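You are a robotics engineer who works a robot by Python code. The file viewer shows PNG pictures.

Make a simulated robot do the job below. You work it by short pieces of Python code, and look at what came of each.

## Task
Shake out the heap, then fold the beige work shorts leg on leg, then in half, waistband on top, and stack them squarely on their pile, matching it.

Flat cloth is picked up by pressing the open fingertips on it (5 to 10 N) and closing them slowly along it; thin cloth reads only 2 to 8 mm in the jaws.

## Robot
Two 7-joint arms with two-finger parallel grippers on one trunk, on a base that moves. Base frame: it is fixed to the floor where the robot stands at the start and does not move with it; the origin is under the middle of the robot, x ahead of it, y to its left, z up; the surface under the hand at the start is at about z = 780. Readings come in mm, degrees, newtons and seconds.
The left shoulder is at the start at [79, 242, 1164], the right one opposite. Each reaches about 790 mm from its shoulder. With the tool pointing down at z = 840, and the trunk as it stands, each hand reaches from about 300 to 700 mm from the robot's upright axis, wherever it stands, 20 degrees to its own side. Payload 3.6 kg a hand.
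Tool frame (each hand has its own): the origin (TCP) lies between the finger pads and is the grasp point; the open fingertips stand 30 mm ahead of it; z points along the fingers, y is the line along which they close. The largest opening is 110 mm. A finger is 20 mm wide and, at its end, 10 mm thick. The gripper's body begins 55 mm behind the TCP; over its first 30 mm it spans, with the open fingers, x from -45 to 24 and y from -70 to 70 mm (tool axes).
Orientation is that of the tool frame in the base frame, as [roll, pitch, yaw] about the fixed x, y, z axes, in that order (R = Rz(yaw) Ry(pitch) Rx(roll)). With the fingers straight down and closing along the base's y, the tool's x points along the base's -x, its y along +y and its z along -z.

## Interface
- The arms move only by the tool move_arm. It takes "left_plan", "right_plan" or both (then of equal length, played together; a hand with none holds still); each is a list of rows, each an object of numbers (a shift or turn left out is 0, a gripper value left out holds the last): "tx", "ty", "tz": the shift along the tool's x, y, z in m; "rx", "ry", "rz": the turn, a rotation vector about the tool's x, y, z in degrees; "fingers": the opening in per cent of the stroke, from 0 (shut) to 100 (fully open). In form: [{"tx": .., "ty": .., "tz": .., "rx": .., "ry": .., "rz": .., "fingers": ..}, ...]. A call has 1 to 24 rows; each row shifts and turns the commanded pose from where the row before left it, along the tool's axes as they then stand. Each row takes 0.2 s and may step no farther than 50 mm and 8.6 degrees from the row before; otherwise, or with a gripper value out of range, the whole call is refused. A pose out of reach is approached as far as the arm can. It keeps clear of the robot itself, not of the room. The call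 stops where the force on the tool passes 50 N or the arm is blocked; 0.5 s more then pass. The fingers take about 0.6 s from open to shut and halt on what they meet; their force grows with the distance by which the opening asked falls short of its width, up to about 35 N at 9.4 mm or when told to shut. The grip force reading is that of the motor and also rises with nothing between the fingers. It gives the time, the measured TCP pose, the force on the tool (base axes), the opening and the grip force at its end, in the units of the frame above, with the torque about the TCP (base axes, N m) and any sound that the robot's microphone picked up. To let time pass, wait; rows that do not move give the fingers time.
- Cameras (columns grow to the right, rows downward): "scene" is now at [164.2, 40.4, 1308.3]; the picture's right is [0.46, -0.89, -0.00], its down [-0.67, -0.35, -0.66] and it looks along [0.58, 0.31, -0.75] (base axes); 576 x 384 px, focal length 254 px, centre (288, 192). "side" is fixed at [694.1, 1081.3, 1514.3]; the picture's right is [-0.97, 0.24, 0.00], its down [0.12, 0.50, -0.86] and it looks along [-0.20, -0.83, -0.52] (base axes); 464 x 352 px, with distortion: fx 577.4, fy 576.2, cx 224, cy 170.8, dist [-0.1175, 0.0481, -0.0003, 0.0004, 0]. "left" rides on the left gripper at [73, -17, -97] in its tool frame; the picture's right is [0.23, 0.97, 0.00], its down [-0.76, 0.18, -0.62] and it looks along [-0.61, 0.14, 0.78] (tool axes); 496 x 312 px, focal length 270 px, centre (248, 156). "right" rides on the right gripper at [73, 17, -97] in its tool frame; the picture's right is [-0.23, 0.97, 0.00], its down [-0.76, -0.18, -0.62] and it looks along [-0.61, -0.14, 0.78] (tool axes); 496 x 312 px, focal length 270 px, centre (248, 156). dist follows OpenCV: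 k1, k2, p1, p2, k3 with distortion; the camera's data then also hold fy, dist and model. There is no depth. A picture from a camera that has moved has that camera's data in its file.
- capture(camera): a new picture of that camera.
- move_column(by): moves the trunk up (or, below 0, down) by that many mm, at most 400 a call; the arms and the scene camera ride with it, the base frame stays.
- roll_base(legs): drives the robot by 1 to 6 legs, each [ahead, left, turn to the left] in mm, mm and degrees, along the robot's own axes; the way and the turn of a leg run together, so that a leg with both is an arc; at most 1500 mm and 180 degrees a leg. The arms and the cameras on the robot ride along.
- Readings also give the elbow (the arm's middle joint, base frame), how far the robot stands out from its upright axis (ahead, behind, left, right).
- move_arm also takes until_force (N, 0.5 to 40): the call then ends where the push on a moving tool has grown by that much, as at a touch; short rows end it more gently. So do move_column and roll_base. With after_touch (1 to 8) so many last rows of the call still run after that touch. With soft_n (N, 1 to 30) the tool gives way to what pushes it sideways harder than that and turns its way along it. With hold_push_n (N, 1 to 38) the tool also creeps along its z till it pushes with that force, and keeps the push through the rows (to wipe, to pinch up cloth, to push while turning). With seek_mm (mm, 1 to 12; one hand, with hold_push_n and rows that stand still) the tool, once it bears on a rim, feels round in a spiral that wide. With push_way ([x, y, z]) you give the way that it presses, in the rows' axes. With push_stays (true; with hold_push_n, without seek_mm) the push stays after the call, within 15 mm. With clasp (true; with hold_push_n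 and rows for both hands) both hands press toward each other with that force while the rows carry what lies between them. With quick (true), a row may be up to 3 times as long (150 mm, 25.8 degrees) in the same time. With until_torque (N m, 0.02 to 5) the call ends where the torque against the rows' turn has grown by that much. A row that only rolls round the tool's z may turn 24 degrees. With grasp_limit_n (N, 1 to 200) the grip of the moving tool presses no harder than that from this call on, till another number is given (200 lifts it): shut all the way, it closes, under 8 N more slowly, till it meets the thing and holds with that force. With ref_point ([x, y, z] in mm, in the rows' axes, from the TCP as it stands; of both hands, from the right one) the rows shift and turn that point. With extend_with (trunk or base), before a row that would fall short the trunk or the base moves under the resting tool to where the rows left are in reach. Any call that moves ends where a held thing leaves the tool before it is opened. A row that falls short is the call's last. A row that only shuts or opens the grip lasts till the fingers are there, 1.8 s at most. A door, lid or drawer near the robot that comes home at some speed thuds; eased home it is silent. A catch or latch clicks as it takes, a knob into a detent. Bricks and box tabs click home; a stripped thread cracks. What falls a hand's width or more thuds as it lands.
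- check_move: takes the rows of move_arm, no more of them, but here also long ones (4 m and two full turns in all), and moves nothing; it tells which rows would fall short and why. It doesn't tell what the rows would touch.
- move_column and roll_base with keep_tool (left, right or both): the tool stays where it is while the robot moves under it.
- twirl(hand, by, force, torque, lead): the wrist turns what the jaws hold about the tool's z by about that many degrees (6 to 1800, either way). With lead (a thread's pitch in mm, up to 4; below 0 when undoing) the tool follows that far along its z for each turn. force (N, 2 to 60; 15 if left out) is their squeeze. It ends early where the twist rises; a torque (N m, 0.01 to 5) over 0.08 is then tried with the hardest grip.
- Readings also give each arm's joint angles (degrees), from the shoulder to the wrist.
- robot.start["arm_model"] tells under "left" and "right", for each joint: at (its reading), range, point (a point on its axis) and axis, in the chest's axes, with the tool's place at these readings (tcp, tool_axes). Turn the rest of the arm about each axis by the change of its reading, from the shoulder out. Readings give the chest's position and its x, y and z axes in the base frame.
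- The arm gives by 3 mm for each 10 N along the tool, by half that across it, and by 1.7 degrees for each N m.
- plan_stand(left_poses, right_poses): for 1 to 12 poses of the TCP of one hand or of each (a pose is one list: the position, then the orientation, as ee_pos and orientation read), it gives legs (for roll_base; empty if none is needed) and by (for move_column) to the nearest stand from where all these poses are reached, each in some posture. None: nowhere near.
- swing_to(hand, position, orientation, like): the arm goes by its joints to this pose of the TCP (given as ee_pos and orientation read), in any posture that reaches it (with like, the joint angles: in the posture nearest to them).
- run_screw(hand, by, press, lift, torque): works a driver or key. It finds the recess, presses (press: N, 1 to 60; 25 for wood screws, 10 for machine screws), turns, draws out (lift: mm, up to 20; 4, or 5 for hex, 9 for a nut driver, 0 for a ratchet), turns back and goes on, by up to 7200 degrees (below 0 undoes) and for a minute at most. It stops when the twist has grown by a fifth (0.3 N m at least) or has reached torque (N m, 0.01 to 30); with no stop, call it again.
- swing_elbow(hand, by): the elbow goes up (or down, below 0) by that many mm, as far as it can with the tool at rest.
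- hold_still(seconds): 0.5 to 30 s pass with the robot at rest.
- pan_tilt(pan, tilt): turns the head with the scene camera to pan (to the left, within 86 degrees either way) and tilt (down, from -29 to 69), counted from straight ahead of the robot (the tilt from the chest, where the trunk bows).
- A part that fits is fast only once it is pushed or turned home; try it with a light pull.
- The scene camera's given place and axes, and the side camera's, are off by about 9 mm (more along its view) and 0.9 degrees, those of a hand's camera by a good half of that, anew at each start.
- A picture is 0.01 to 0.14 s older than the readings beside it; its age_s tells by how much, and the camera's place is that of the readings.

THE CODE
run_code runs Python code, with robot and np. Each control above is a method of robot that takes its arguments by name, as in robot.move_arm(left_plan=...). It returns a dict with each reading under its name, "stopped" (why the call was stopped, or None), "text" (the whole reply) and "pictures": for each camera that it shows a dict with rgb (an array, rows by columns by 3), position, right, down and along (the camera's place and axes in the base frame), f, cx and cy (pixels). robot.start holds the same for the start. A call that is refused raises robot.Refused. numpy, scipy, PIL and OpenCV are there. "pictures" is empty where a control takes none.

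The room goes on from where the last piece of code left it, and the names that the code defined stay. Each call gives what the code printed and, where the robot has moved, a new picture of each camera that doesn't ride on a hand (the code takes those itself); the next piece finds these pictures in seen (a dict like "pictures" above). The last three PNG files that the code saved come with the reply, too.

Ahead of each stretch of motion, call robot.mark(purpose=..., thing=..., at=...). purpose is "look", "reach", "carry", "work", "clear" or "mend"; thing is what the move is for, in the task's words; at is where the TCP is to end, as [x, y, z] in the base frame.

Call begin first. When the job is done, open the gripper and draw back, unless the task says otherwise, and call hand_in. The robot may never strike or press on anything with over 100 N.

Request:
begin()

```text
The code runs in /workdir/runs/start0.
time: 0.0
left_ee_pos: [388.7, 390.3, 1116.7]
left_orientation: [-179.9, -0.6, 180.0]
left_force: [0.0, 0.0, 0.0]
left_wrist_torque: [0.0, 0.0, 0.0]
left_width: 110.0
left_finger_force: 0.0
left_joint angles: [161.7, 74.0, -133.4, 114.8, 154.4, -124.5, 80.0]
left_elbow: [146.9, 536.0, 1249.1]
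right_ee_pos: [410.3, 22.8, 1062.9]
right_orientation: [179.7, -0.1, -179.7]
right_force: [0.0, 0.0, 0.0]
right_wrist_torque: [0.0, 0.0, 0.0]
right_width: 110.0
right_finger_force: 0.2
right_joint angles: [120.4, 9.5, -96.2, 99.7, -101.3, 101.1, -123.6]
right_elbow: [372.1, -265.1, 1272.0]
trunk travel left (down, up): [-280.0, 483.0]
robot x, y, heading: [0.5, -2.2, 0.2]
stands out: [470.0, 280.0, 610.0, 320.0]
chest position: [60.2, 0.2, 1167.2]
chest axes: [[0.9861, 0.0, -0.166], [0.0, 1.0, -0.0002], [0.166, 0.0002, 0.9861]]
head pan, tilt: [27.6, 48.8]
at 0 s; pictures: scene, side
```

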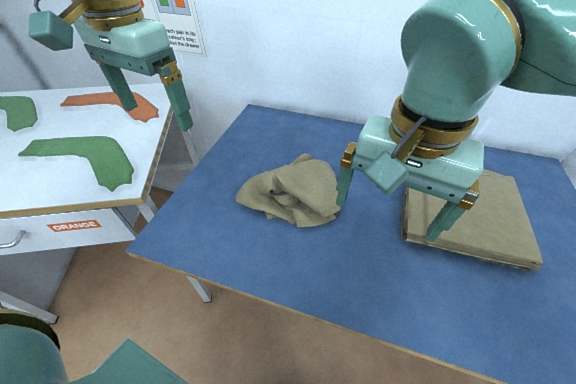

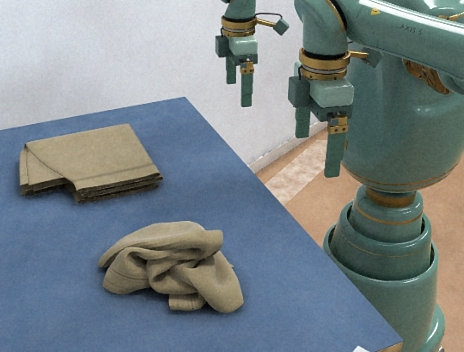

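```python
import numpy as np, cv2
from PIL import Image
print(robot.start.keys())
for k,v in robot.start.items():
    if k not in('pictures','text'): print(k, v)
P={}
for c in ['scene','side','left','right']:
    r=robot.capture(camera=c)
    P[c]=r['pictures'][c]
    print(c,{k:v for k,v in P[c].items() if k!='rgb'})
def save(p,name,s=2,crop=None):
    a=p['rgb']
    if crop: a=a[crop[1]:crop[3],crop[0]:crop[2]]
    Image.fromarray(a).resize((int(a.shape[1]*s),int(a.shape[0]*s)),Image.BICUBIC).save(name)
save(P['left'],'l.png');save(P['right'],'r.png');save(P['side'],'s.png',3)
```

```text
dict_keys(['stopped', 'text', 'time', 'left_ee_pos', 'left_orientation', 'left_force', 'left_wrist_torque', 'left_width', 'left_finger_force', 'left_joint angles', 'left_elbow', 'right_ee_pos', 'right_orientation', 'right_force', 'right_wrist_torque', 'right_width', 'right_finger_force', 'right_joint angles', 'right_elbow', 'trunk travel left (down, up)', 'robot x, y, heading', 'stands out', 'chest position', 'chest axes', 'head pan, tilt', 'pictures', 'arm_model'])
stopped None
time 0.0
left_ee_pos [388.7, 390.3, 1116.7]
left_orientation [-179.9, -0.6, 180.0]
left_force [0.0, 0.0, 0.0]
left_wrist_torque [0.0, 0.0, 0.0]
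left_width 110.0
left_finger_force 0.0
left_joint angles [161.7, 74.0, -133.4, 114.8, 154.4, -124.5, 80.0]
left_elbow [146.9, 536.0, 1249.1]
right_ee_pos [410.3, 22.8, 1062.9]
right_orientation [179.7, -0.1, -179.7]
right_force [0.0, 0.0, 0.0]
right_wrist_torque [0.0, 0.0, 0.0]
right_width 110.0
right_finger_force 0.2
right_joint angles [120.4, 9.5, -96.2, 99.7, -101.3, 101.1, -123.6]
right_elbow [372.1, -265.1, 1272.0]
trunk travel left (down, up) [-280.0, 483.0]
robot x, y, heading [0.5, -2.2, 0.2]
stands out [470.0, 280.0, 610.0, 320.0]
chest position [60.2, 0.2, 1167.2]
chest axes [[0.9861, 0.0, -0.166], [0.0, 1.0, -0.0002], [0.166, 0.0002, 0.9861]]
head pan, tilt [27.6, 48.8]
arm_model {'left': {'at': [161.68, 74.03, -133.38, 114.82, 154.43, -124.45, 80.01], 'range': [[-66.0, 170.0], [-23.0, 147.0], [-147.0, 147.0], [2.0, 144.0], [-164.0, 164.0], [-164.0, 164.0], [-172.0, 172.0]], 'point': [[19.4, 173.4, 0.2], [19.4, 241.5, 0.2], [27.4, 331.5, 24.7], [71.7, 535.6, 94.9], [154.2, 504.7, 134.6], [302.0, 390.1, 192.8], [310.6, 390.0, 138.4]], 'axis': [[0.0, -1.0, -0.0002], [-0.9495, -0.0001, 0.3138], [-0.0863, -0.9613, -0.2615], [0.4829, 0.1892, -0.855], [-0.7547, 0.5851, -0.2968], [-0.9207, -0.1498, 0.3605], [-0.1568, 0.0013, 0.9876]], 'slides': [False, False, False, False, False, False, False], 'tcp': [331.8, 389.8, 5.1], 'tool_axes': [[-0.9876, -0.0002, -0.1568], [0.0, 1.0, -0.0013], [0.1568, -0.0013, -0.9876]]}, 'right': {'at': [120.37, 9.54, -96.21, 99.7, -101.27, 101.08, -123.62], 'range': [[-66.0, 170.0], [-23.0, 147.0], [-147.0, 147.0], [2.0, 144.0], [-164.0, 164.0], [-164.0, 164.0], [-172.0, 172.0]], 'point': [[19.4, -173.9, 0.2], [19.4, -241.9, 0.1], [99.0, -257.5, 46.8], [290.5, -265.1, 155.5], [320.6, -173.4, 161.2], [330.5, 21.4, 142.8], [339.5, 21.6, 88.6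]], 'axis': [[0.0, -1.0, -0.0002], [0.506, 0.0002, -0.8626], [0.8506, -0.1657, 0.4989], [-0.4875, 0.1065, 0.8666], [0.0506, 0.9943, -0.0937], [-0.6324, 0.4777, -0.6098], [0.1642, 0.0053, -0.9864]], 'slides': [False, False, False, False, False, False, False], 'tcp': [361.7, 22.4, -44.6], 'tool_axes': [[-0.9864, -0.006, -0.1642], [-0.0068, 1.0, 0.0043], [0.1642, 0.0053, -0.9864]]}}
scene {'position': array([ 164.2,   40.4, 1308.3]), 'right': array([ 4.637e-01, -8.860e-01, -1.000e-04]), 'down': array([-0.6665, -0.3488, -0.6589]), 'along': array([ 0.5837,  0.3055, -0.7523]), 'f': 254.0, 'cx': 288.0, 'cy': 192.0, 'age_s': 0.031}
side {'position': array([ 694.1, 1081.3, 1514.3]), 'right': array([-0.9715,  0.2371,  0.    ]), 'down': array([ 0.1229,  0.5034, -0.8552]), 'along': array([-0.2028, -0.8309, -0.5182]), 'f': 577.4, 'cx': 224.0, 'cy': 170.8, 'fy': 576.2, 'dist': array([-0.1175,  0.0481, -0.0003,  0.0004,  0.    ]), 'model': 'radial', 'age_s': 0.03}
left {'position': array([ 316.6,  373.6, 1214.8]), 'right': array([-2.253e-01,  9.743e-01, -1.000e-04]), 'down': array([0.7691, 0.1778, 0.6139]), 'along': array([ 0.5982,  0.1382, -0.7893]), 'f': 269.9, 'cx': 248.0, 'cy': 156.0, 'age_s': 0.044}
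right {'position': array([ 336.9,   38.5, 1160.7]), 'right': array([0.2236, 0.9747, 0.0029]), 'down': array([ 0.7648, -0.1772,  0.6194]), 'along': array([ 0.6042, -0.1362, -0.7851]), 'f': 269.9, 'cx': 248.0, 'cy': 156.0, 'age_s': 0.042}
at 0 s; pictures: l.png, r.png, s.png
```

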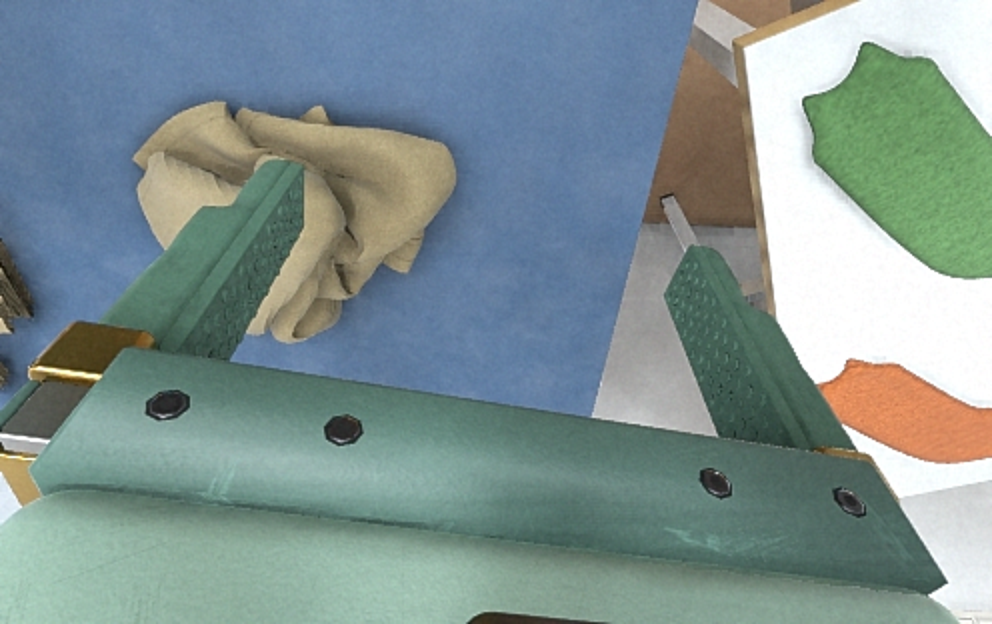

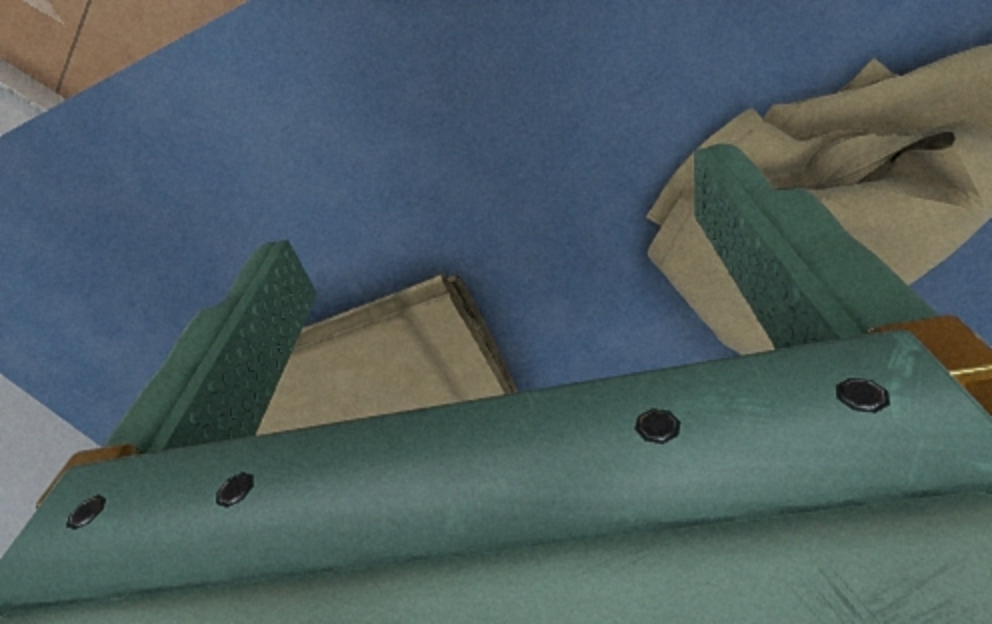

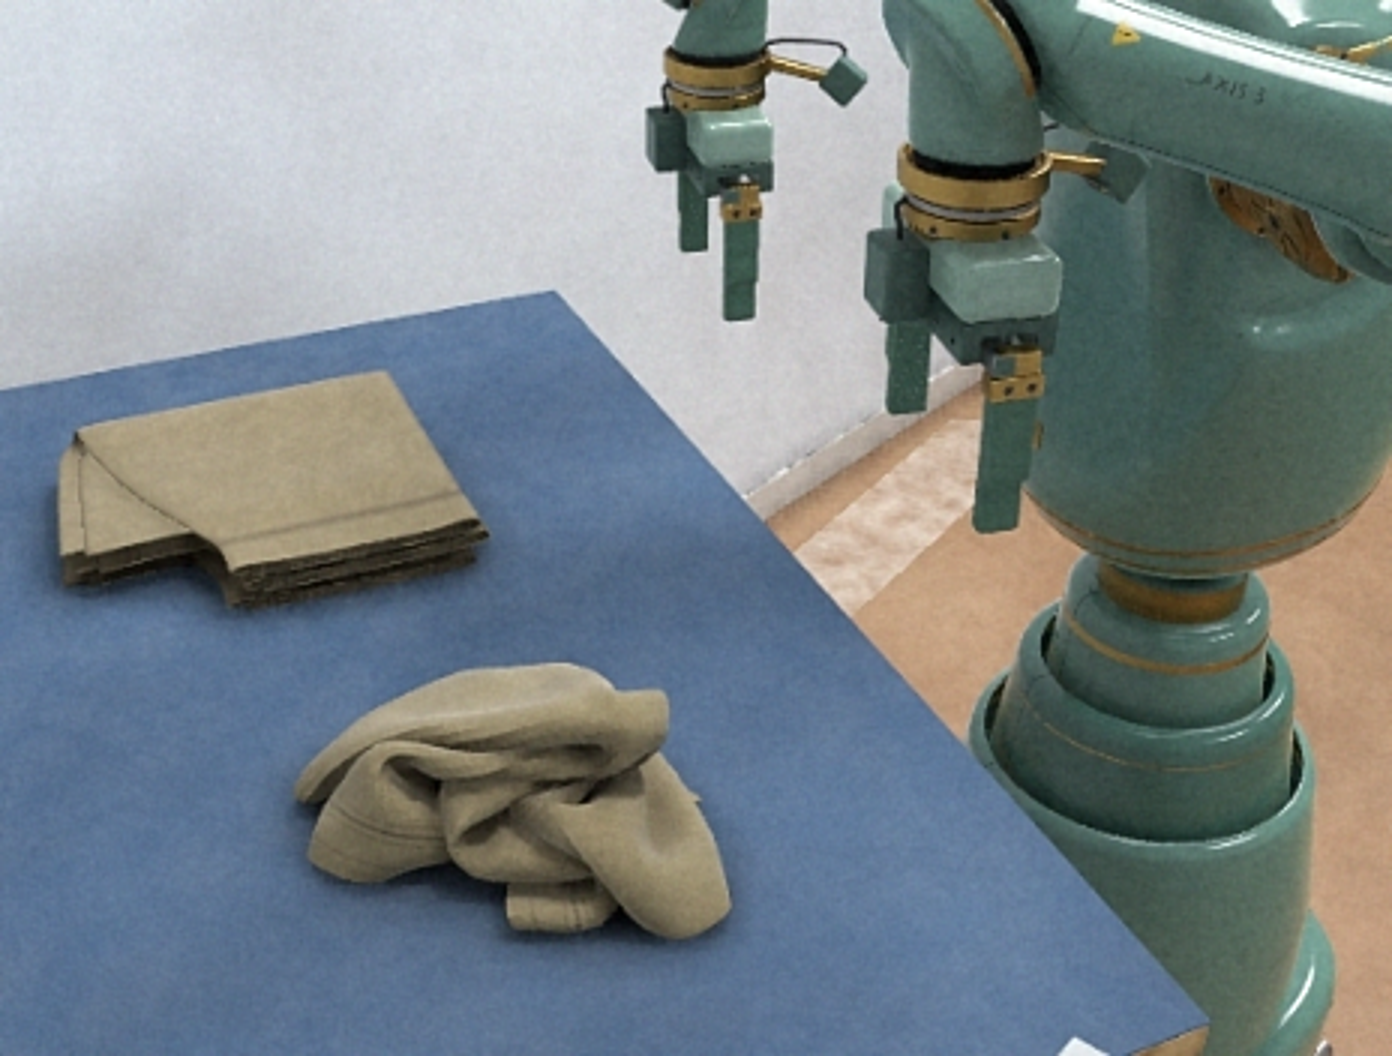

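```python
def proj(p,X):
    X=np.atleast_2d(np.asarray(X,float)); d=X-p['position']
    z=d@p['along']; x=d@p['right']/z; y=d@p['down']/z
    if 'dist' in p:
        k1,k2,p1,p2,k3=p['dist']; r2=x*x+y*y; g=1+k1*r2+k2*r2**2+k3*r2**3
        x,y=x*g+2*p1*x*y+p2*(r2+2*x*x), y*g+p1*(r2+2*y*y)+2*p2*x*y
    u=p['cx']+p['f']*x; v=p['cy']+p.get('fy',p['f'])*y
    u=np.where(z>0,u,-1e4)
    return np.stack([u,v],-1)
def ray(p,u,v):
    x=(u-p['cx'])/p['f']; y=(v-p['cy'])/p.get('fy',p['f'])
    if 'dist' in p:
        x,y=cv2.undistortPoints(np.array([[[x,y]]],float),np.eye(3),np.array(p['dist']))[0,0]
    d=p['along']+x*p['right']+y*p['down']; return d/np.linalg.norm(d)
def onz(p,u,v,z=780):
    d=ray(p,u,v); return p['position']+d*(z-p['position'][2])/d[2]
def tri(*obs):
    A=np.zeros((3,3));b=np.zeros(3)
    for p,u,v in obs:
        d=ray(p,u,v);M=np.eye(3)-np.outer(d,d);A+=M;b+=M@p['position']
    X=np.linalg.solve(A,b)
    return X,[float(np.linalg.norm(np.cross(X-p['position'],ray(p,u,v)))) for p,u,v in obs]
def ortho(p,name=None,z=780,xr=(200,1000),yr=(-600,700),s=1.0,grid=100):
    xs=np.arange(xr[1],xr[0],-1/s); ys=np.arange(yr[1],yr[0],-1/s)
    Y,X=np.meshgrid(ys,xs); pts=np.stack([X.ravel(),Y.ravel(),np.full(X.size,z)],1)
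    uv=proj(p,pts).reshape(*X.shape,2).astype(np.float32)
    im=cv2.remap(np.ascontiguousarray(p['rgb']),uv[...,0],uv[...,1],cv2.INTER_CUBIC)
    raw=im.copy()
    if grid:
        ov=im.copy()
        for x in range(int(np.ceil(xr[0]/grid)*grid),xr[1]+1,grid):
            r=int((xr[1]-x)*s); cv2.line(ov,(0,r),(im.shape[1],r),(255,255,0),1)
        for y in range(int(np.ceil(yr[0]/grid)*grid),yr[1]+1,grid):
            c=int((yr[1]-y)*s); cv2.line(ov,(c,0),(c,im.shape[0]),(255,255,0),1)
        im=cv2.addWeighted(im,0.7,ov,0.3,0)
        for x in range(int(np.ceil(xr[0]/grid)*grid),xr[1]+1,grid):
            r=int((xr[1]-x)*s); cv2.putText(im,str(x),(2,r-2),0,0.4,(255,0,0),1)
        for y in range(int(np.ceil(yr[0]/grid)*grid),yr[1]+1,grid):
            c=int((yr[1]-y)*s); cv2.putText(im,str(y),(c+2,12),0,0.4,(255,0,0),1)
    if name: Image.fromarray(im).save(name)
    return raw
ortho(P['scene'],'o1.png');ortho(P['side'],'o2.png');save(P['scene'],'sc.png',3)
```

```text
at 0 s; pictures: o1.png, o2.png, sc.png
```

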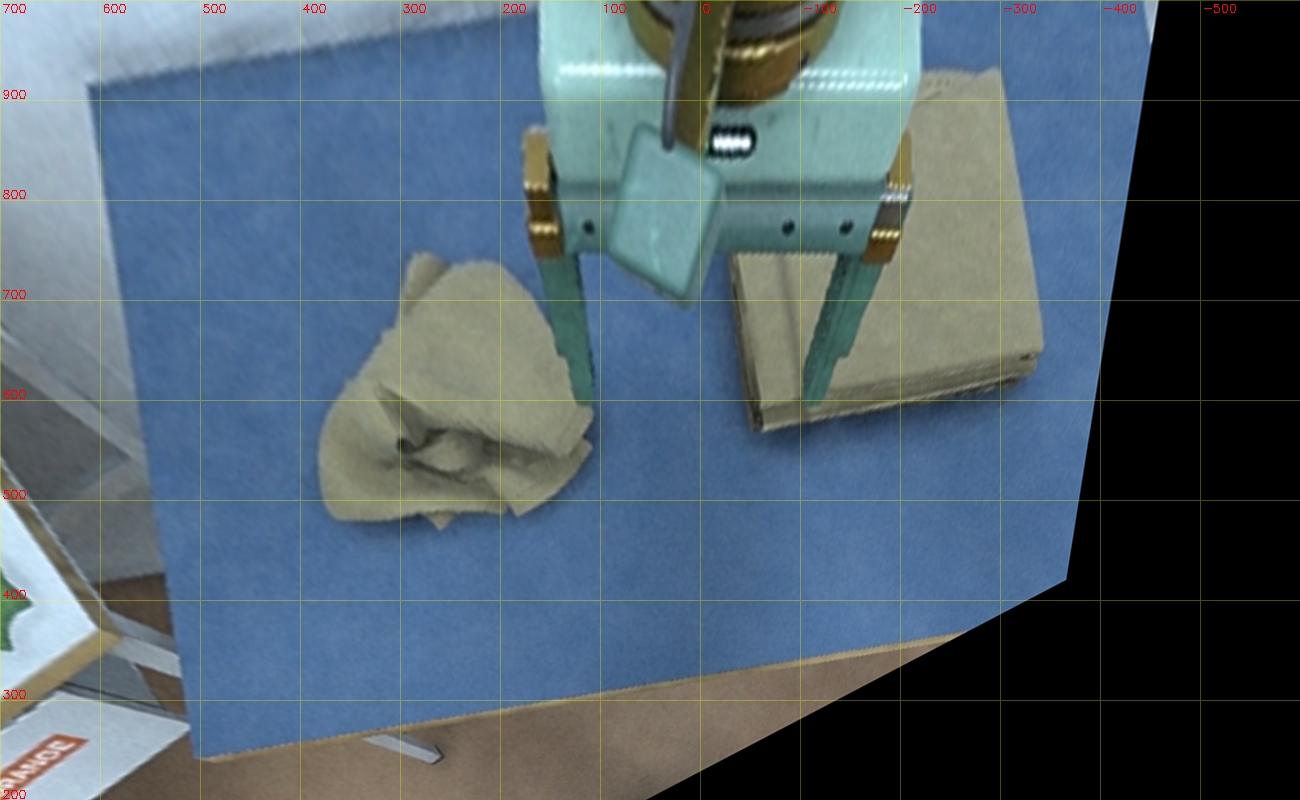

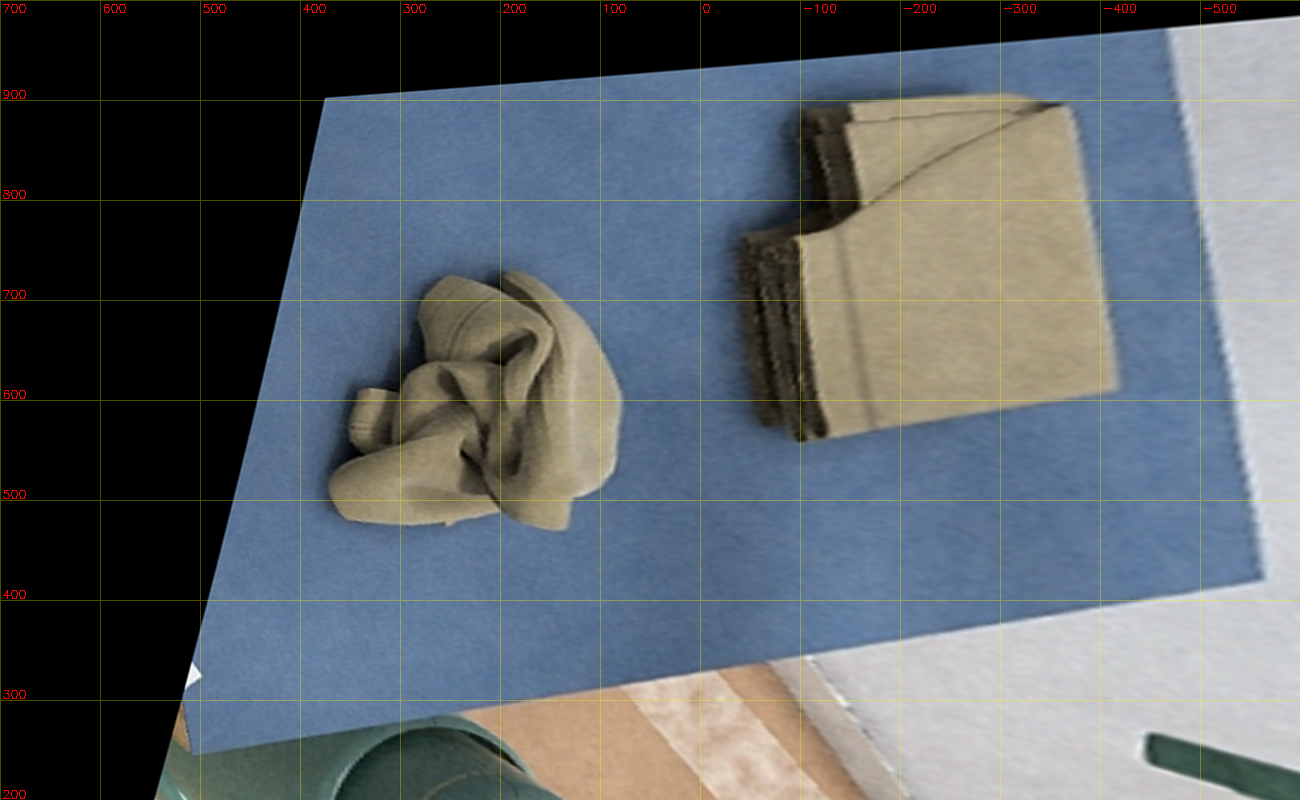

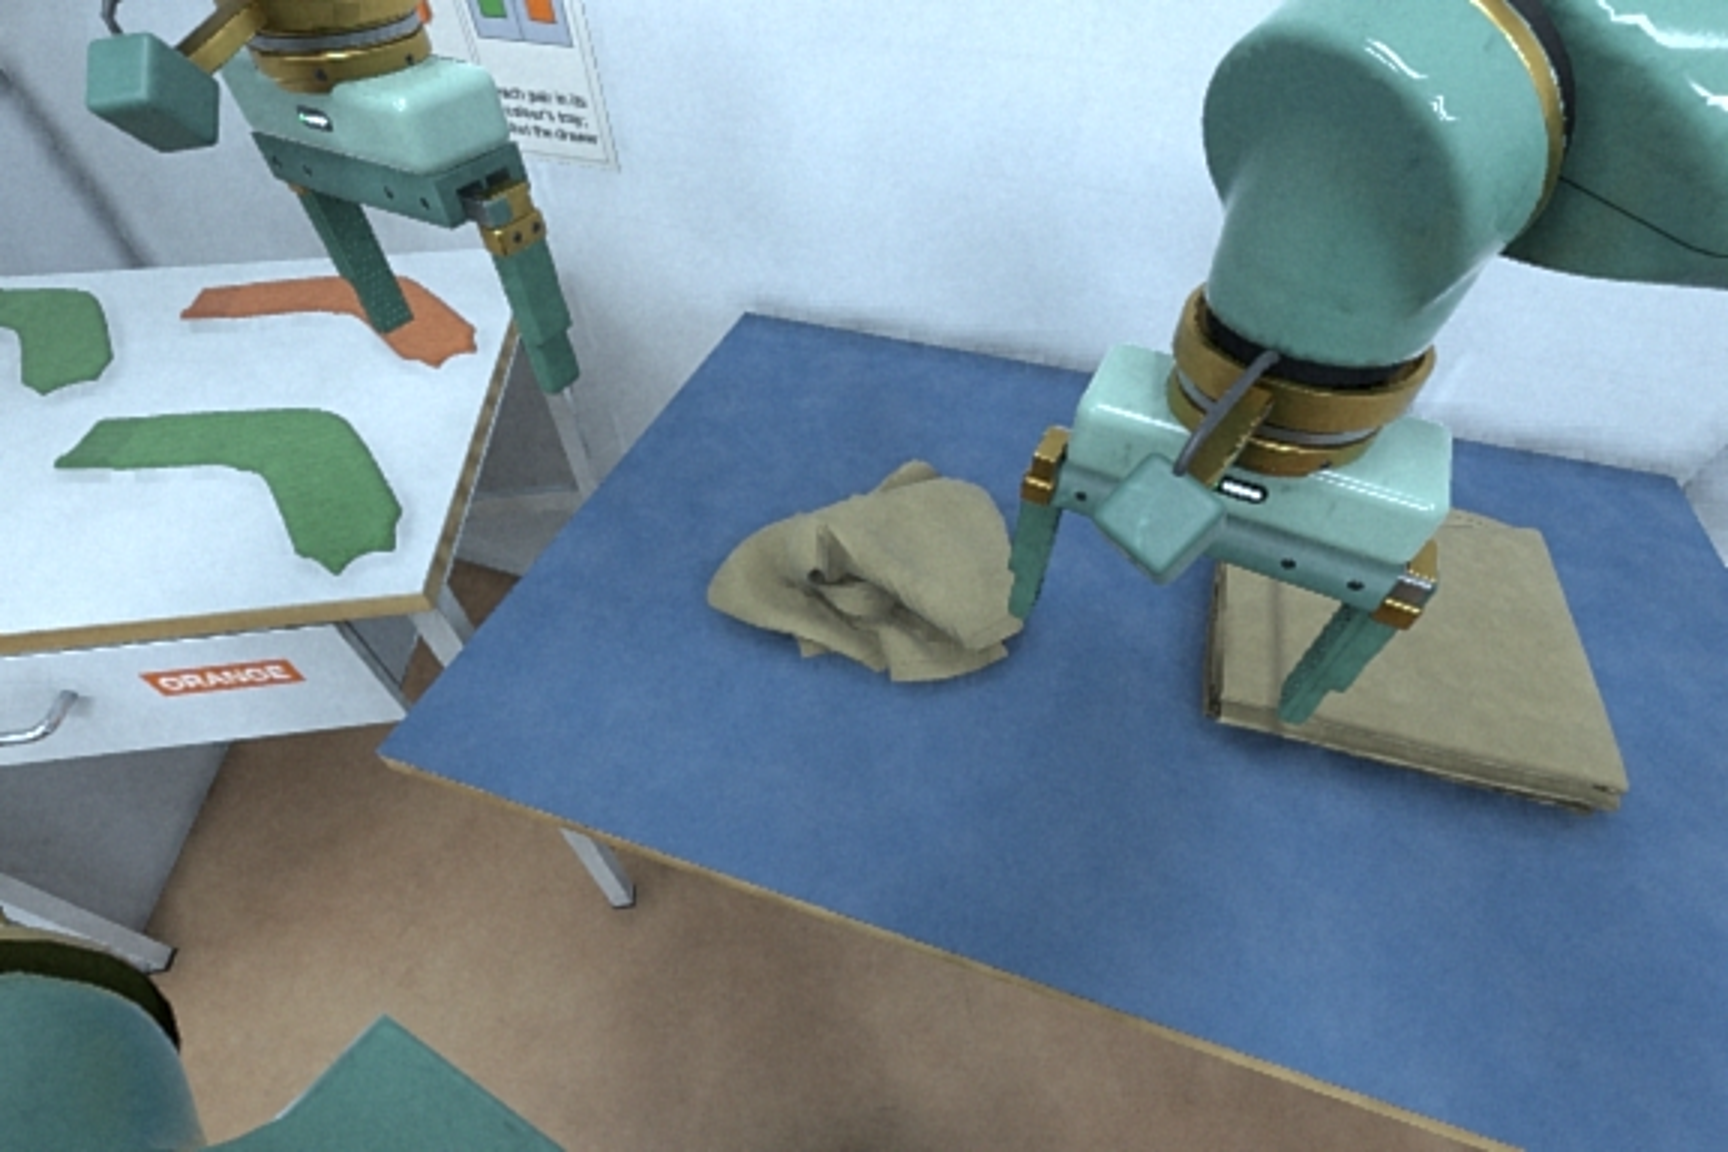

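```python
S,D,L,R_=P['scene'],P['side'],P['left'],P['right']
print('table corner',tri((S,382/3,755/3),(D,1208/3,1022/3)))
print('fold near',tri((S,1625/3,788/3),(D,385/3,372/3)))
print('fold far',tri((S,1538/3,530/3),(D,80/3,430/3)))
print('waist near',tri((S,1225/3,700/3),(D,480/3,518/3),(R_,443/2,278/2)))
def avg(c,n=8):
    ps=[robot.capture(camera=c)['pictures'][c] for i in range(n)]
    p=dict(ps[-1]); p['rgb']=np.mean([q['rgb'].astype(float) for q in ps],0).round().astype(np.uint8); return p
D=avg('side');S=avg('scene');L=avg('left');R_=avg('right')
def enh(p,name,s,crop,lo=1,hi=99.5):
    a=p['rgb'][crop[1]:crop[3],crop[0]:crop[2]].astype(float)
    l,h=np.percentile(a,[lo,hi]); a=np.clip((a-l)/(h-l),0,1)*255
    Image.fromarray(a.astype(np.uint8)).resize((int(a.shape[1]*s),int(a.shape[0]*s)),Image.LANCZOS).save(name)
enh(D,'a.png',8,(90,210,255,325)); enh(D,'b.png',8,(10,115,175,215)); enh(S,'c.png',9,(228,145,355,235))
```

```text
table corner (array([242.80252572, 503.44119467, 772.91834835]), [0.4550627905787731, 0.4550627905787595])
fold near (array([ 613.81515514, -312.66711741,  824.79168933]), [3.743471129966012, 3.743471129965969])
fold far (array([ 878.16683702, -275.87145693,  820.24490112]), [3.540539490304184, 3.5405394903039])
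waist near (array([564.19272572, -57.29419103, 816.11978478]), [1.6780503347978053, 5.6568976423191595, 4.514617869220472])
at 0 s; pictures: a.png, b.png, c.png
```

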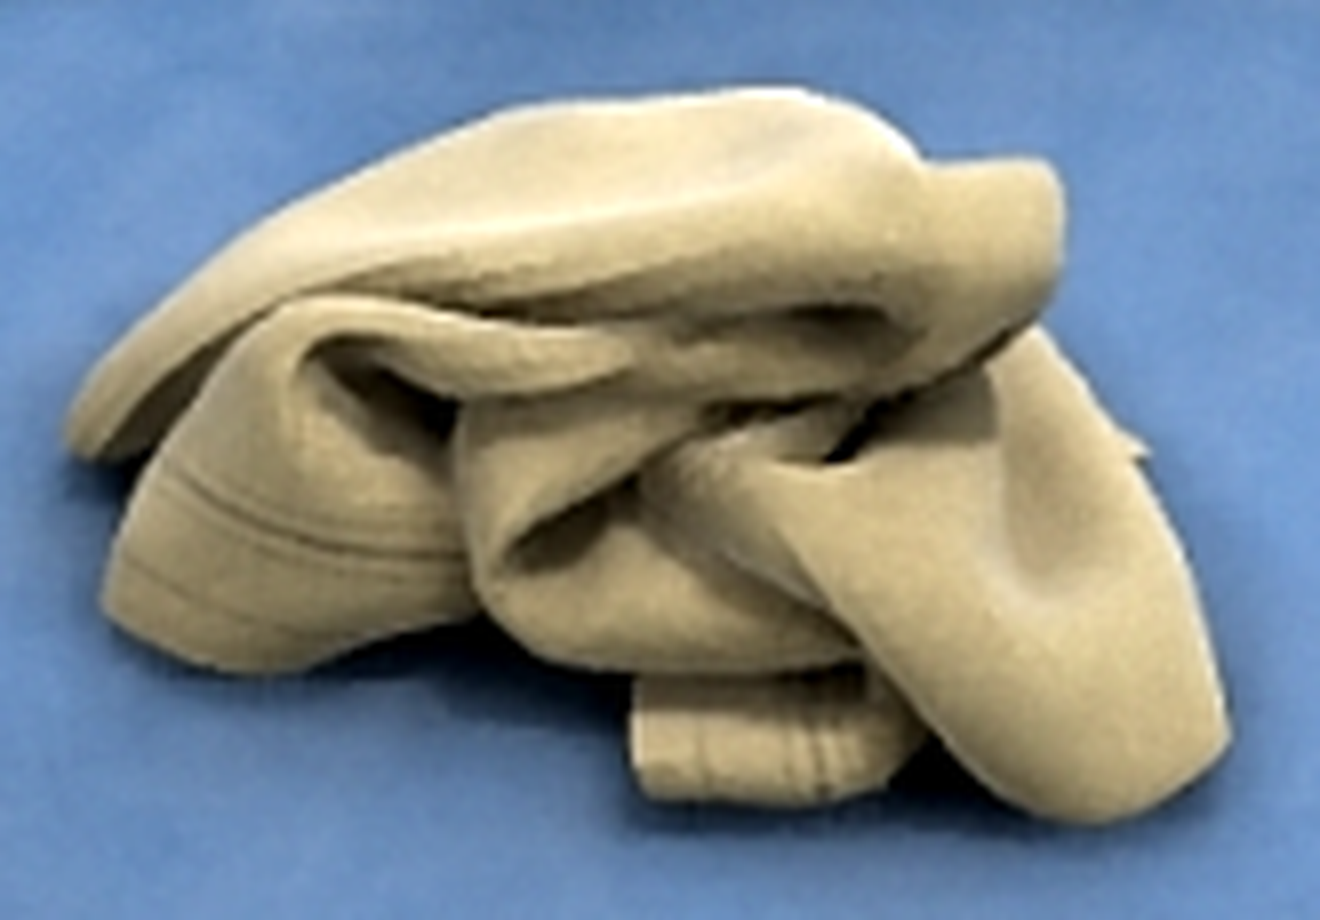

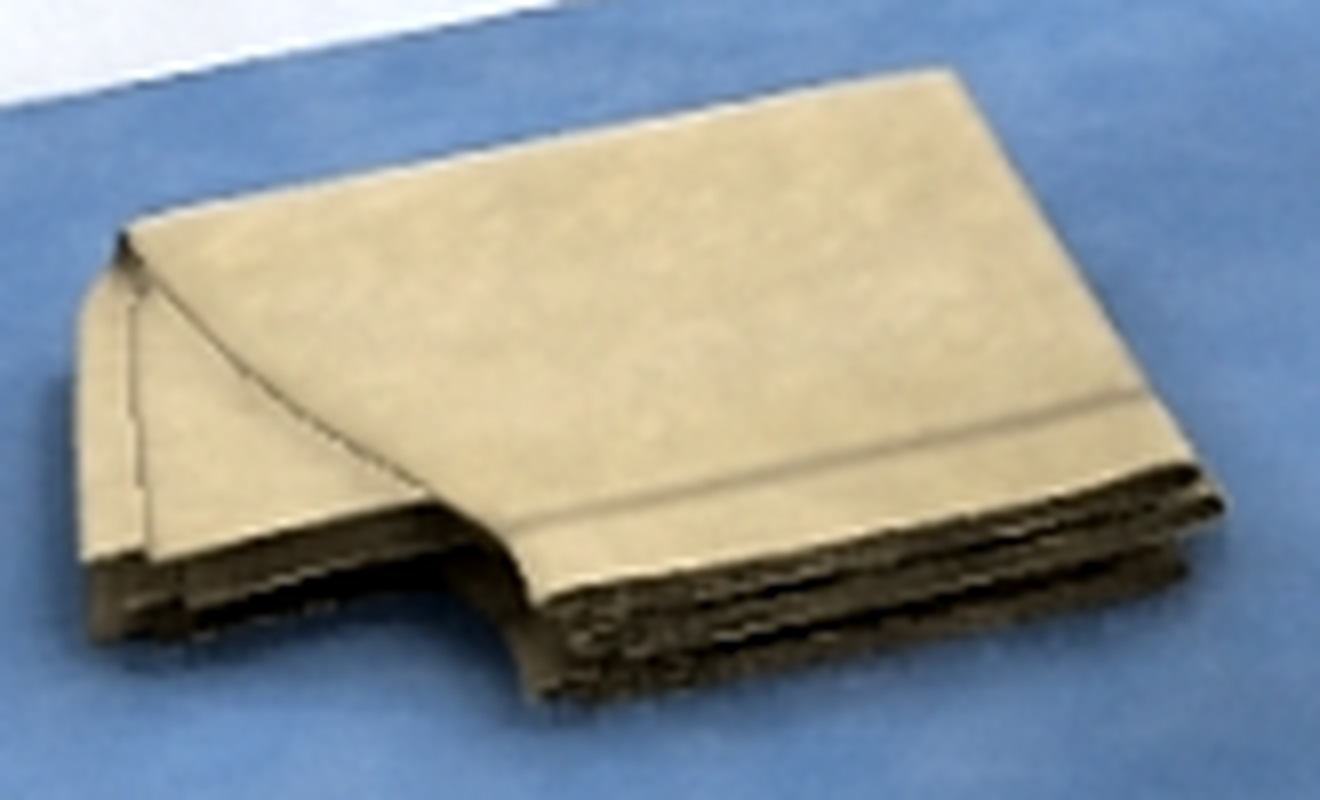

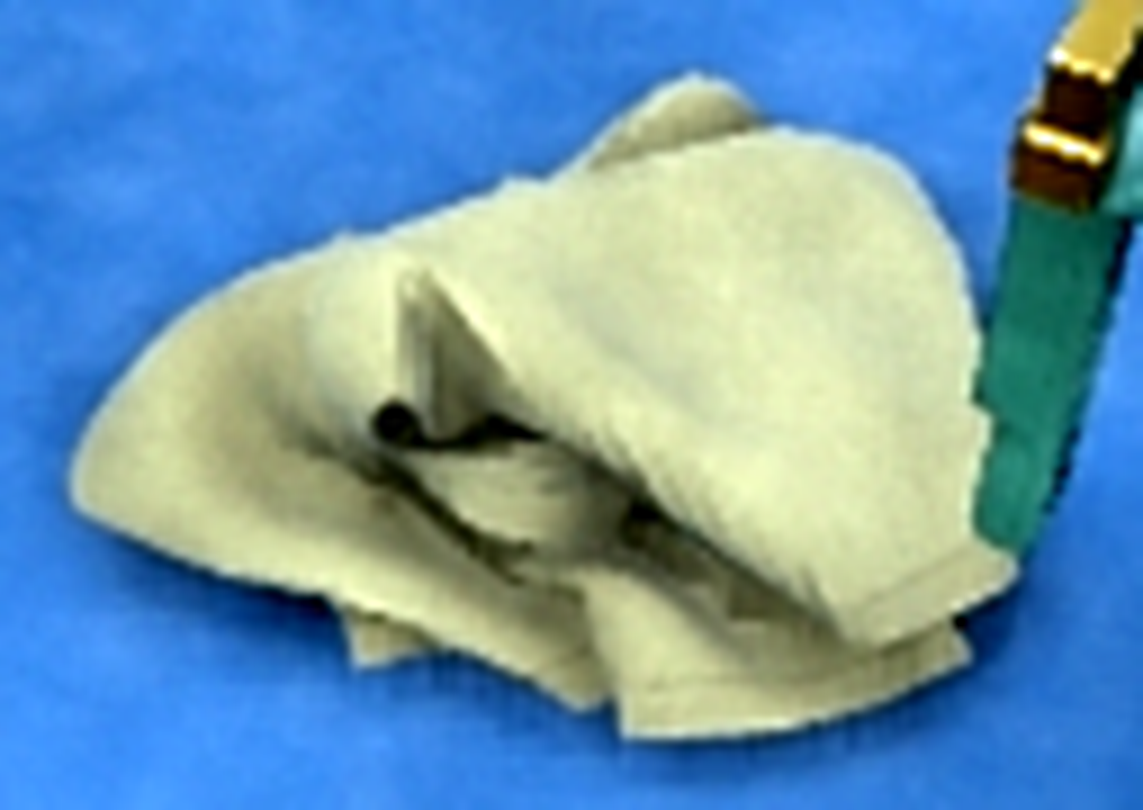

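```python
enh(L,'a.png',7,(55,40,240,185)); enh(R_,'b.png',6,(310,15,496,185))
print(tri((D,90+635/8,210+790/8),(L,409/2,273/2)))
print(tri((D,90+1230/8,210+740/8),(L,455/2,160/2),(S,228+75/9,145+490/9)))
```

```text
(array([612.2464754 , 355.92544988, 793.28823862]), [2.8829728802839085, 2.8829728802840977])
(array([486.67711432, 370.46649413, 789.19598016]), [5.067285864129354, 11.016742623381695, 9.229079105667296])
at 0 s; pictures: a.png, b.png
```

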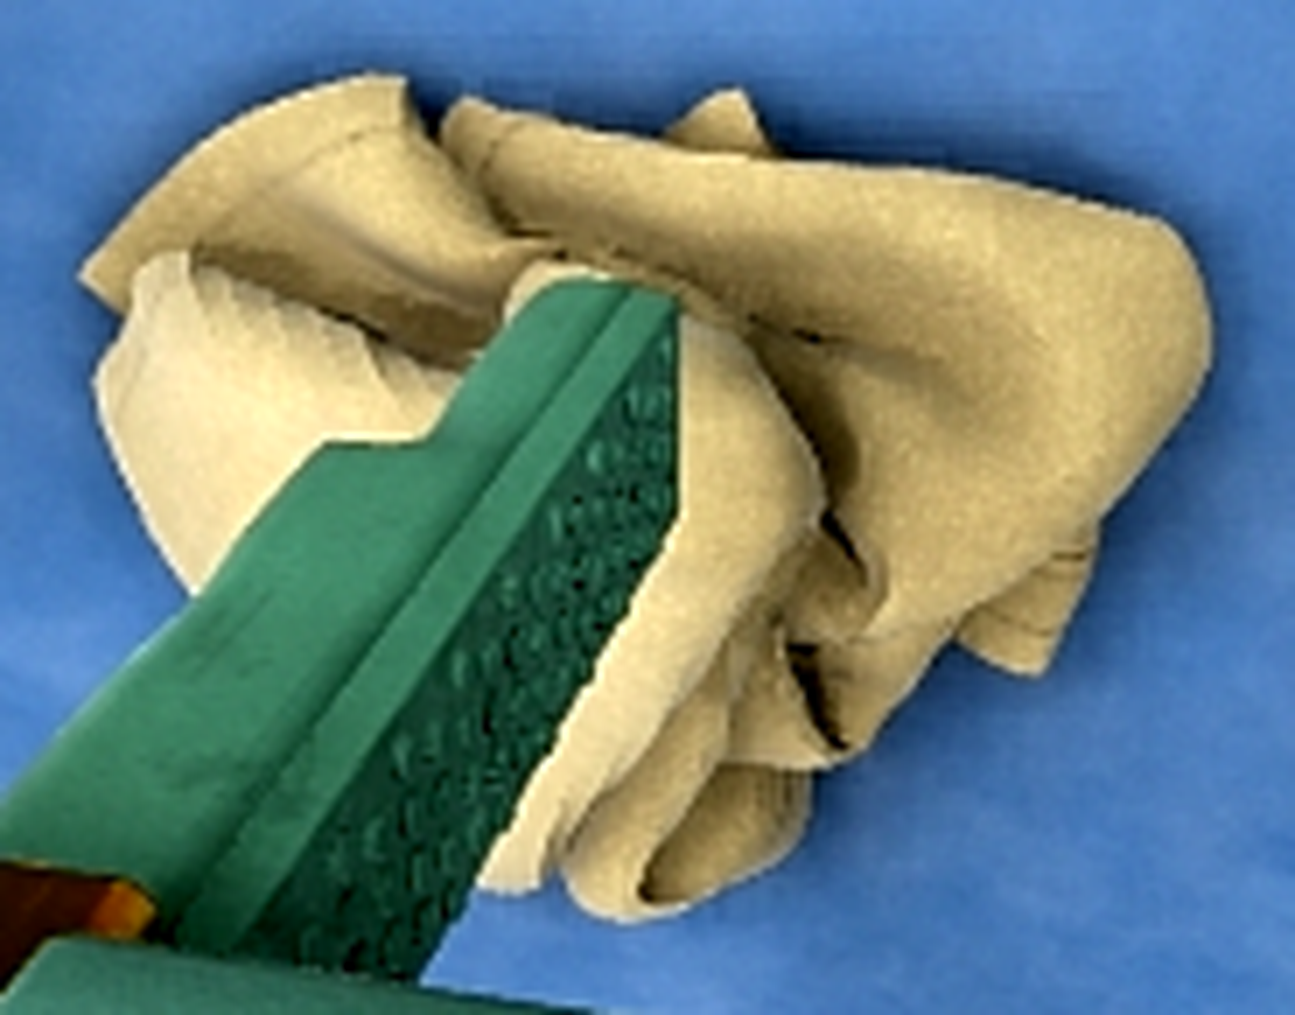

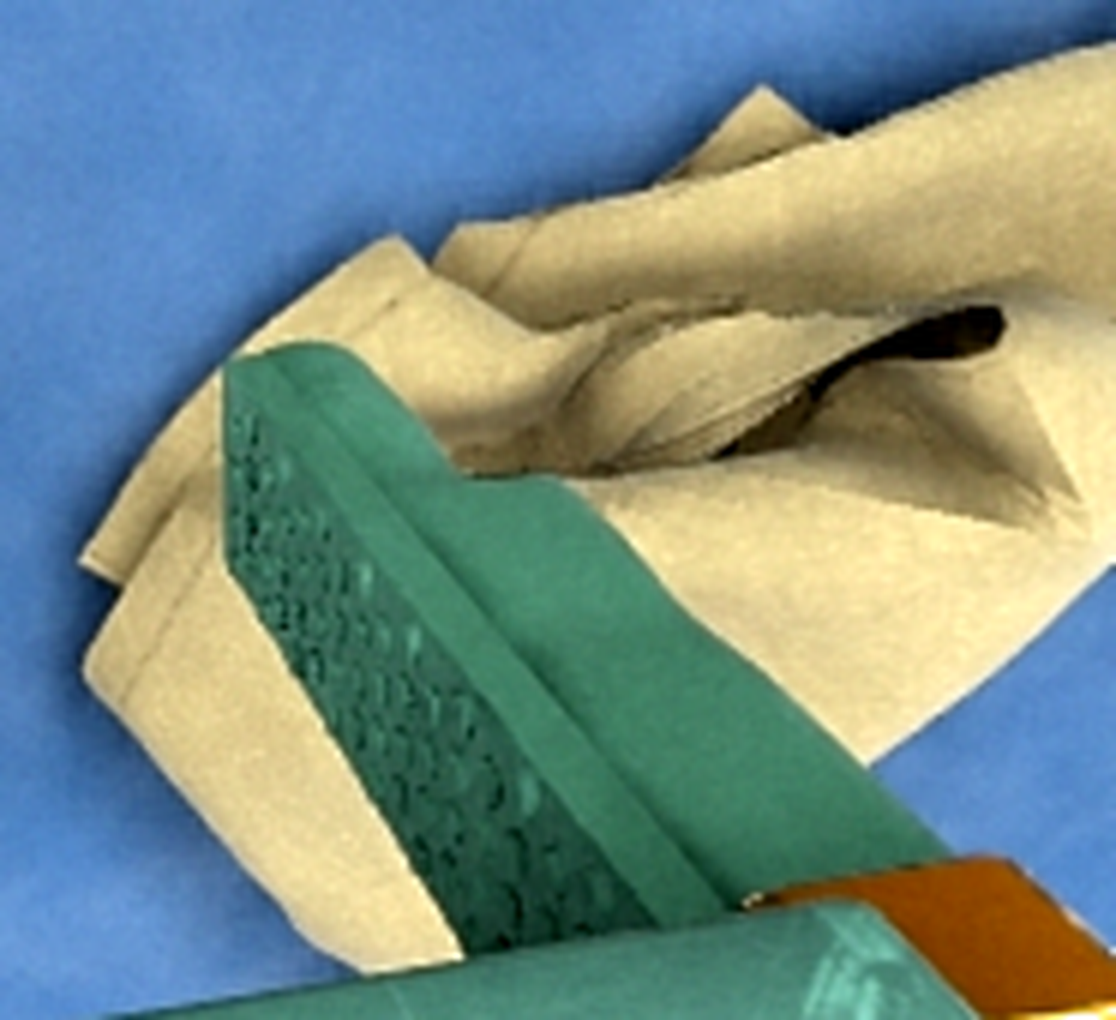

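```python
import time
print('white corner',tri((S,430/3,597/3),(L,735/2,42/2)))
from scipy.spatial.transform import Rotation as Rot, Slerp
from scipy.interpolate import PchipInterpolator
st=dict(robot.start)
def upd(r):
    global st
    st.update({k:v for k,v in r.items() if k!='pictures'}); return r
def pose(h): return np.array(st[h+'_ee_pos'],float), Rot.from_euler('xyz',st[h+'_orientation'],degrees=True)
def down(yaw=0,tilt=0,tdir=0):
    # yaw: turn about base z from the home attitude; tilt: fingers lean toward azimuth tdir
    R0=Rot.from_euler('z',yaw,degrees=True)*Rot.from_euler('xyz',[180,0,180],degrees=True)
    a=np.radians(tdir); ax=np.array([np.sin(a),-np.cos(a),0])
    return Rot.from_rotvec(ax*np.radians(tilt))*R0
def torows(h,poses,start=None):
    p,R=start if start else pose(h); rows=[]
    for q,Q,f in poses:
        t=R.inv().apply(q-p)/1000; r=(R.inv()*Q).as_rotvec(degrees=True)
        row=dict(tx=float(t[0]),ty=float(t[1]),tz=float(t[2]),rx=float(r[0]),ry=float(r[1]),rz=float(r[2]))
        if f is not None: row['fingers']=float(np.clip(f,0,100))
        rows.append(row); p,R=q,Q
    return rows
def mk(h,wps):
    # wps: (pos,Rot or None,fingers mm or None)
    p,R=pose(h); ps=[p];Rs=[R];fs=[st[h+'_width']]; usef=False
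    for w in wps:
        w=list(w)+[None]*(3-len(w))
        ps.append(np.array(w[0],float) if w[0] is not None else ps[-1]); Rs.append(w[1] if w[1] is not None else Rs[-1])
        fs.append(w[2] if w[2] is not None else fs[-1]); usef|=w[2] is not None
    return np.array(ps),Rs,np.array(fs,float),usef
def plan(left=None,right=None,v=40,w=7.5,ease=True):
    M={h:mk(h,x) for h,x in(('left',left),('right',right)) if x}
    n=len(list(M.values())[0][0]); seg=np.zeros(n-1)
    for ps,Rs,fs,_ in M.values():
        for i in range(n-1):
            seg[i]=max(seg[i],np.linalg.norm(ps[i+1]-ps[i])/v,np.degrees((Rs[i].inv()*Rs[i+1]).magnitude())/w,0.05)
    T=np.r_[0,np.cumsum(seg)]
    N=max(1,int(np.ceil(T[-1]+(1 if ease and T[-1]>1.5 else 0))))
    while True:
        wt=np.ones(N)
        if ease and N>2: wt[0]=wt[-1]=0.55
        ts=np.minimum(np.cumsum(wt)/wt.sum()*T[-1],T[-1]); out={};ok=True
        for h,(ps,Rs,fs,usef) in M.items():
            pp=PchipInterpolator(T,ps)(ts); RR=Slerp(T,Rot.concatenate(Rs))(ts); ff=np.interp(ts,T,fs)/1.1
            rows=torows(h,[(pp[i],RR[i],ff[i] if usef else None) for i in range(N)])
            for r in rows:
                if np.linalg.norm([r['tx'],r['ty'],r['tz']])>0.0495 or np.linalg.norm([r['rx'],r['ry'],r['rz']])>8.5: ok=False
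            out[h+'_plan']=rows
        if ok: return out
        N+=1
def show(r=None):
    for h in('left','right'):
        print(h,st[h+'_ee_pos'],st[h+'_orientation'],'F',st[h+'_force'],'w',st[h+'_width'],'gf',st[h+'_finger_force'],'J',st[h+'_joint angles'])
    print('t',st['time'],'stopped',st['stopped'])
    if r is not None:
        for l in r['text'].split('\n'):
            if not l.startswith(('left_','right_','time','trunk travel','robot x','stands out','chest','head pan')): print('  >',l)
def run(pl,**kw):
    n=len(list(pl.values())[0]); k=int(np.ceil(n/24)); b=np.linspace(0,n,k+1).round().astype(int)
    for i in range(k):
        r=upd(robot.move_arm(**{a:x[b[i]:b[i+1]] for a,x in pl.items()},**kw))
        if r['stopped']: break
    return r
def go(left=None,right=None,v=40,w=7.5,ease=True,**kw):
    r=run(plan(left,right,v,w,ease),**kw); show(r); return r
def chk(left=None,right=None):
    M={h:mk(h,x) for h,x in(('left',left),('right',right)) if x}
    pl={h+'_plan':torows(h,[(ps[i],Rs[i],None) for i in range(1,len(ps))]) for h,(ps,Rs,fs,_) in M.items()}
    r=robot.check_move(**pl); print(r['text']); return r
chk(left=[([590,370,940],down(-80)),([590,335,805],down(-80)),([520,250,1400],down(-80))])
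chk(left=[([850,450,810],down(0)),])
```

```text
white corner (array([356.41623224, 547.46037162, 819.63508011]), [1.331784139940448, 1.331784139940601])
left hand would fall short: row 3 (row 3: joint 5 at its end (1 is at the shoulder); short by 191.0 mm and 0.0 degrees; the last pose is in reach with the trunk moved by 150.0 mm; with extend_with the robot looks for a place from which the rows are in reach)
left hand would fall short: row 1 (row 1: the arm is stretched; short by 238.0 mm and 0.0 degrees; no clear posture reaches the last pose from here; it does with the base 200.0 mm ahead and 0.0 to the left and the trunk moved by -150.0; with extend_with the robot looks for a place from which the rows are in reach)
at 0 s; pictures: scene, side
```

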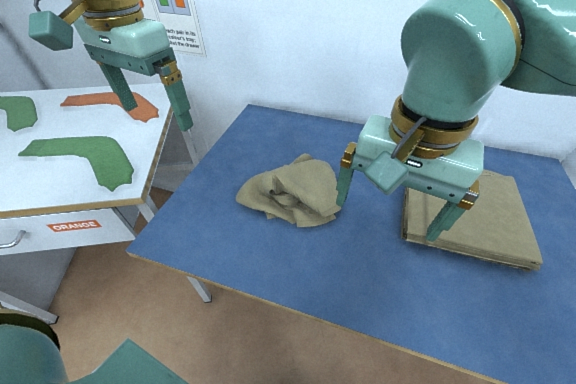

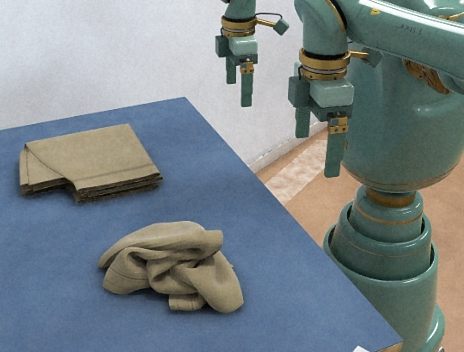

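```python
TH=np.radians(9.3); U=np.array([np.cos(TH),np.sin(TH),0]); V=np.array([-np.sin(TH),np.cos(TH),0])
def uv(p): p=np.asarray(p,float); return np.array([p@U,p@V,p[2]]).round(1)
def W(u,v,z): return u*U+v*V+np.array([0,0,z])
print('leg foot',uv(onz(S,625/3,905/3,0)))
print('white leg foot',uv(onz(S,165/3,968/3,0)))
print('white front',uv(onz(S,0,638/3,820)),uv(onz(S,430/3,597/3,820)),uv(onz(S,515/3,315/3,820)))
print('handle',uv(onz(S,30/3,740/3,740)))
for q in[(382,755),(747,313),(1675,478),(1500,1140)]: print(uv(onz(S,q[0]/3,q[1]/3,775)))
for q in[(1208,1022),(555,291),(0,390)]: print(uv(onz(D,q[0]/3,q[1]/3,775)))
def PP(p,R): return [float(x) for x in p]+[float(x) for x in R.as_euler('xyz',degrees=True)]
for x in(650,700,750,800,850):
    print(x,robot.plan_stand(left_poses=[PP([x,240,805],down(0))])['text'].replace('\n',' | '))
```

```text
leg foot [444.2 521.6  -0. ]
white leg foot [ 132.1 1159.9    0. ]
white front [296.3 779.5 820. ] [439.  483.2 820. ] [841.8 683.7 820. ]
handle [249.7 773.1 740. ]
[320.7 455.5 775. ]
[1005.4  454.9  775. ]
[1008.8 -603.9  775. ]
[ 323.1 -313.6  775. ]
[322.  459.2 775. ]
[ 320.1 -628.9  775. ]
[ 883.4 -625.5  775. ]
650 legs: [[75.0, 0.0, 0.0]] | by: -100.0
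700 legs: [[150.0, 0.0, 0.0]] | by: -100.0
750 legs: [[225.0, 0.0, 0.0]] | by: 0.0
800 legs: [[150.0, 0.0, 0.0], [0.0, 0.0, -15.0]] | by: -100.0
850 legs: [[150.0, 75.0, 0.0], [0.0, 0.0, -30.0]] | by: -100.0
at 0 s; pictures: scene, side
```

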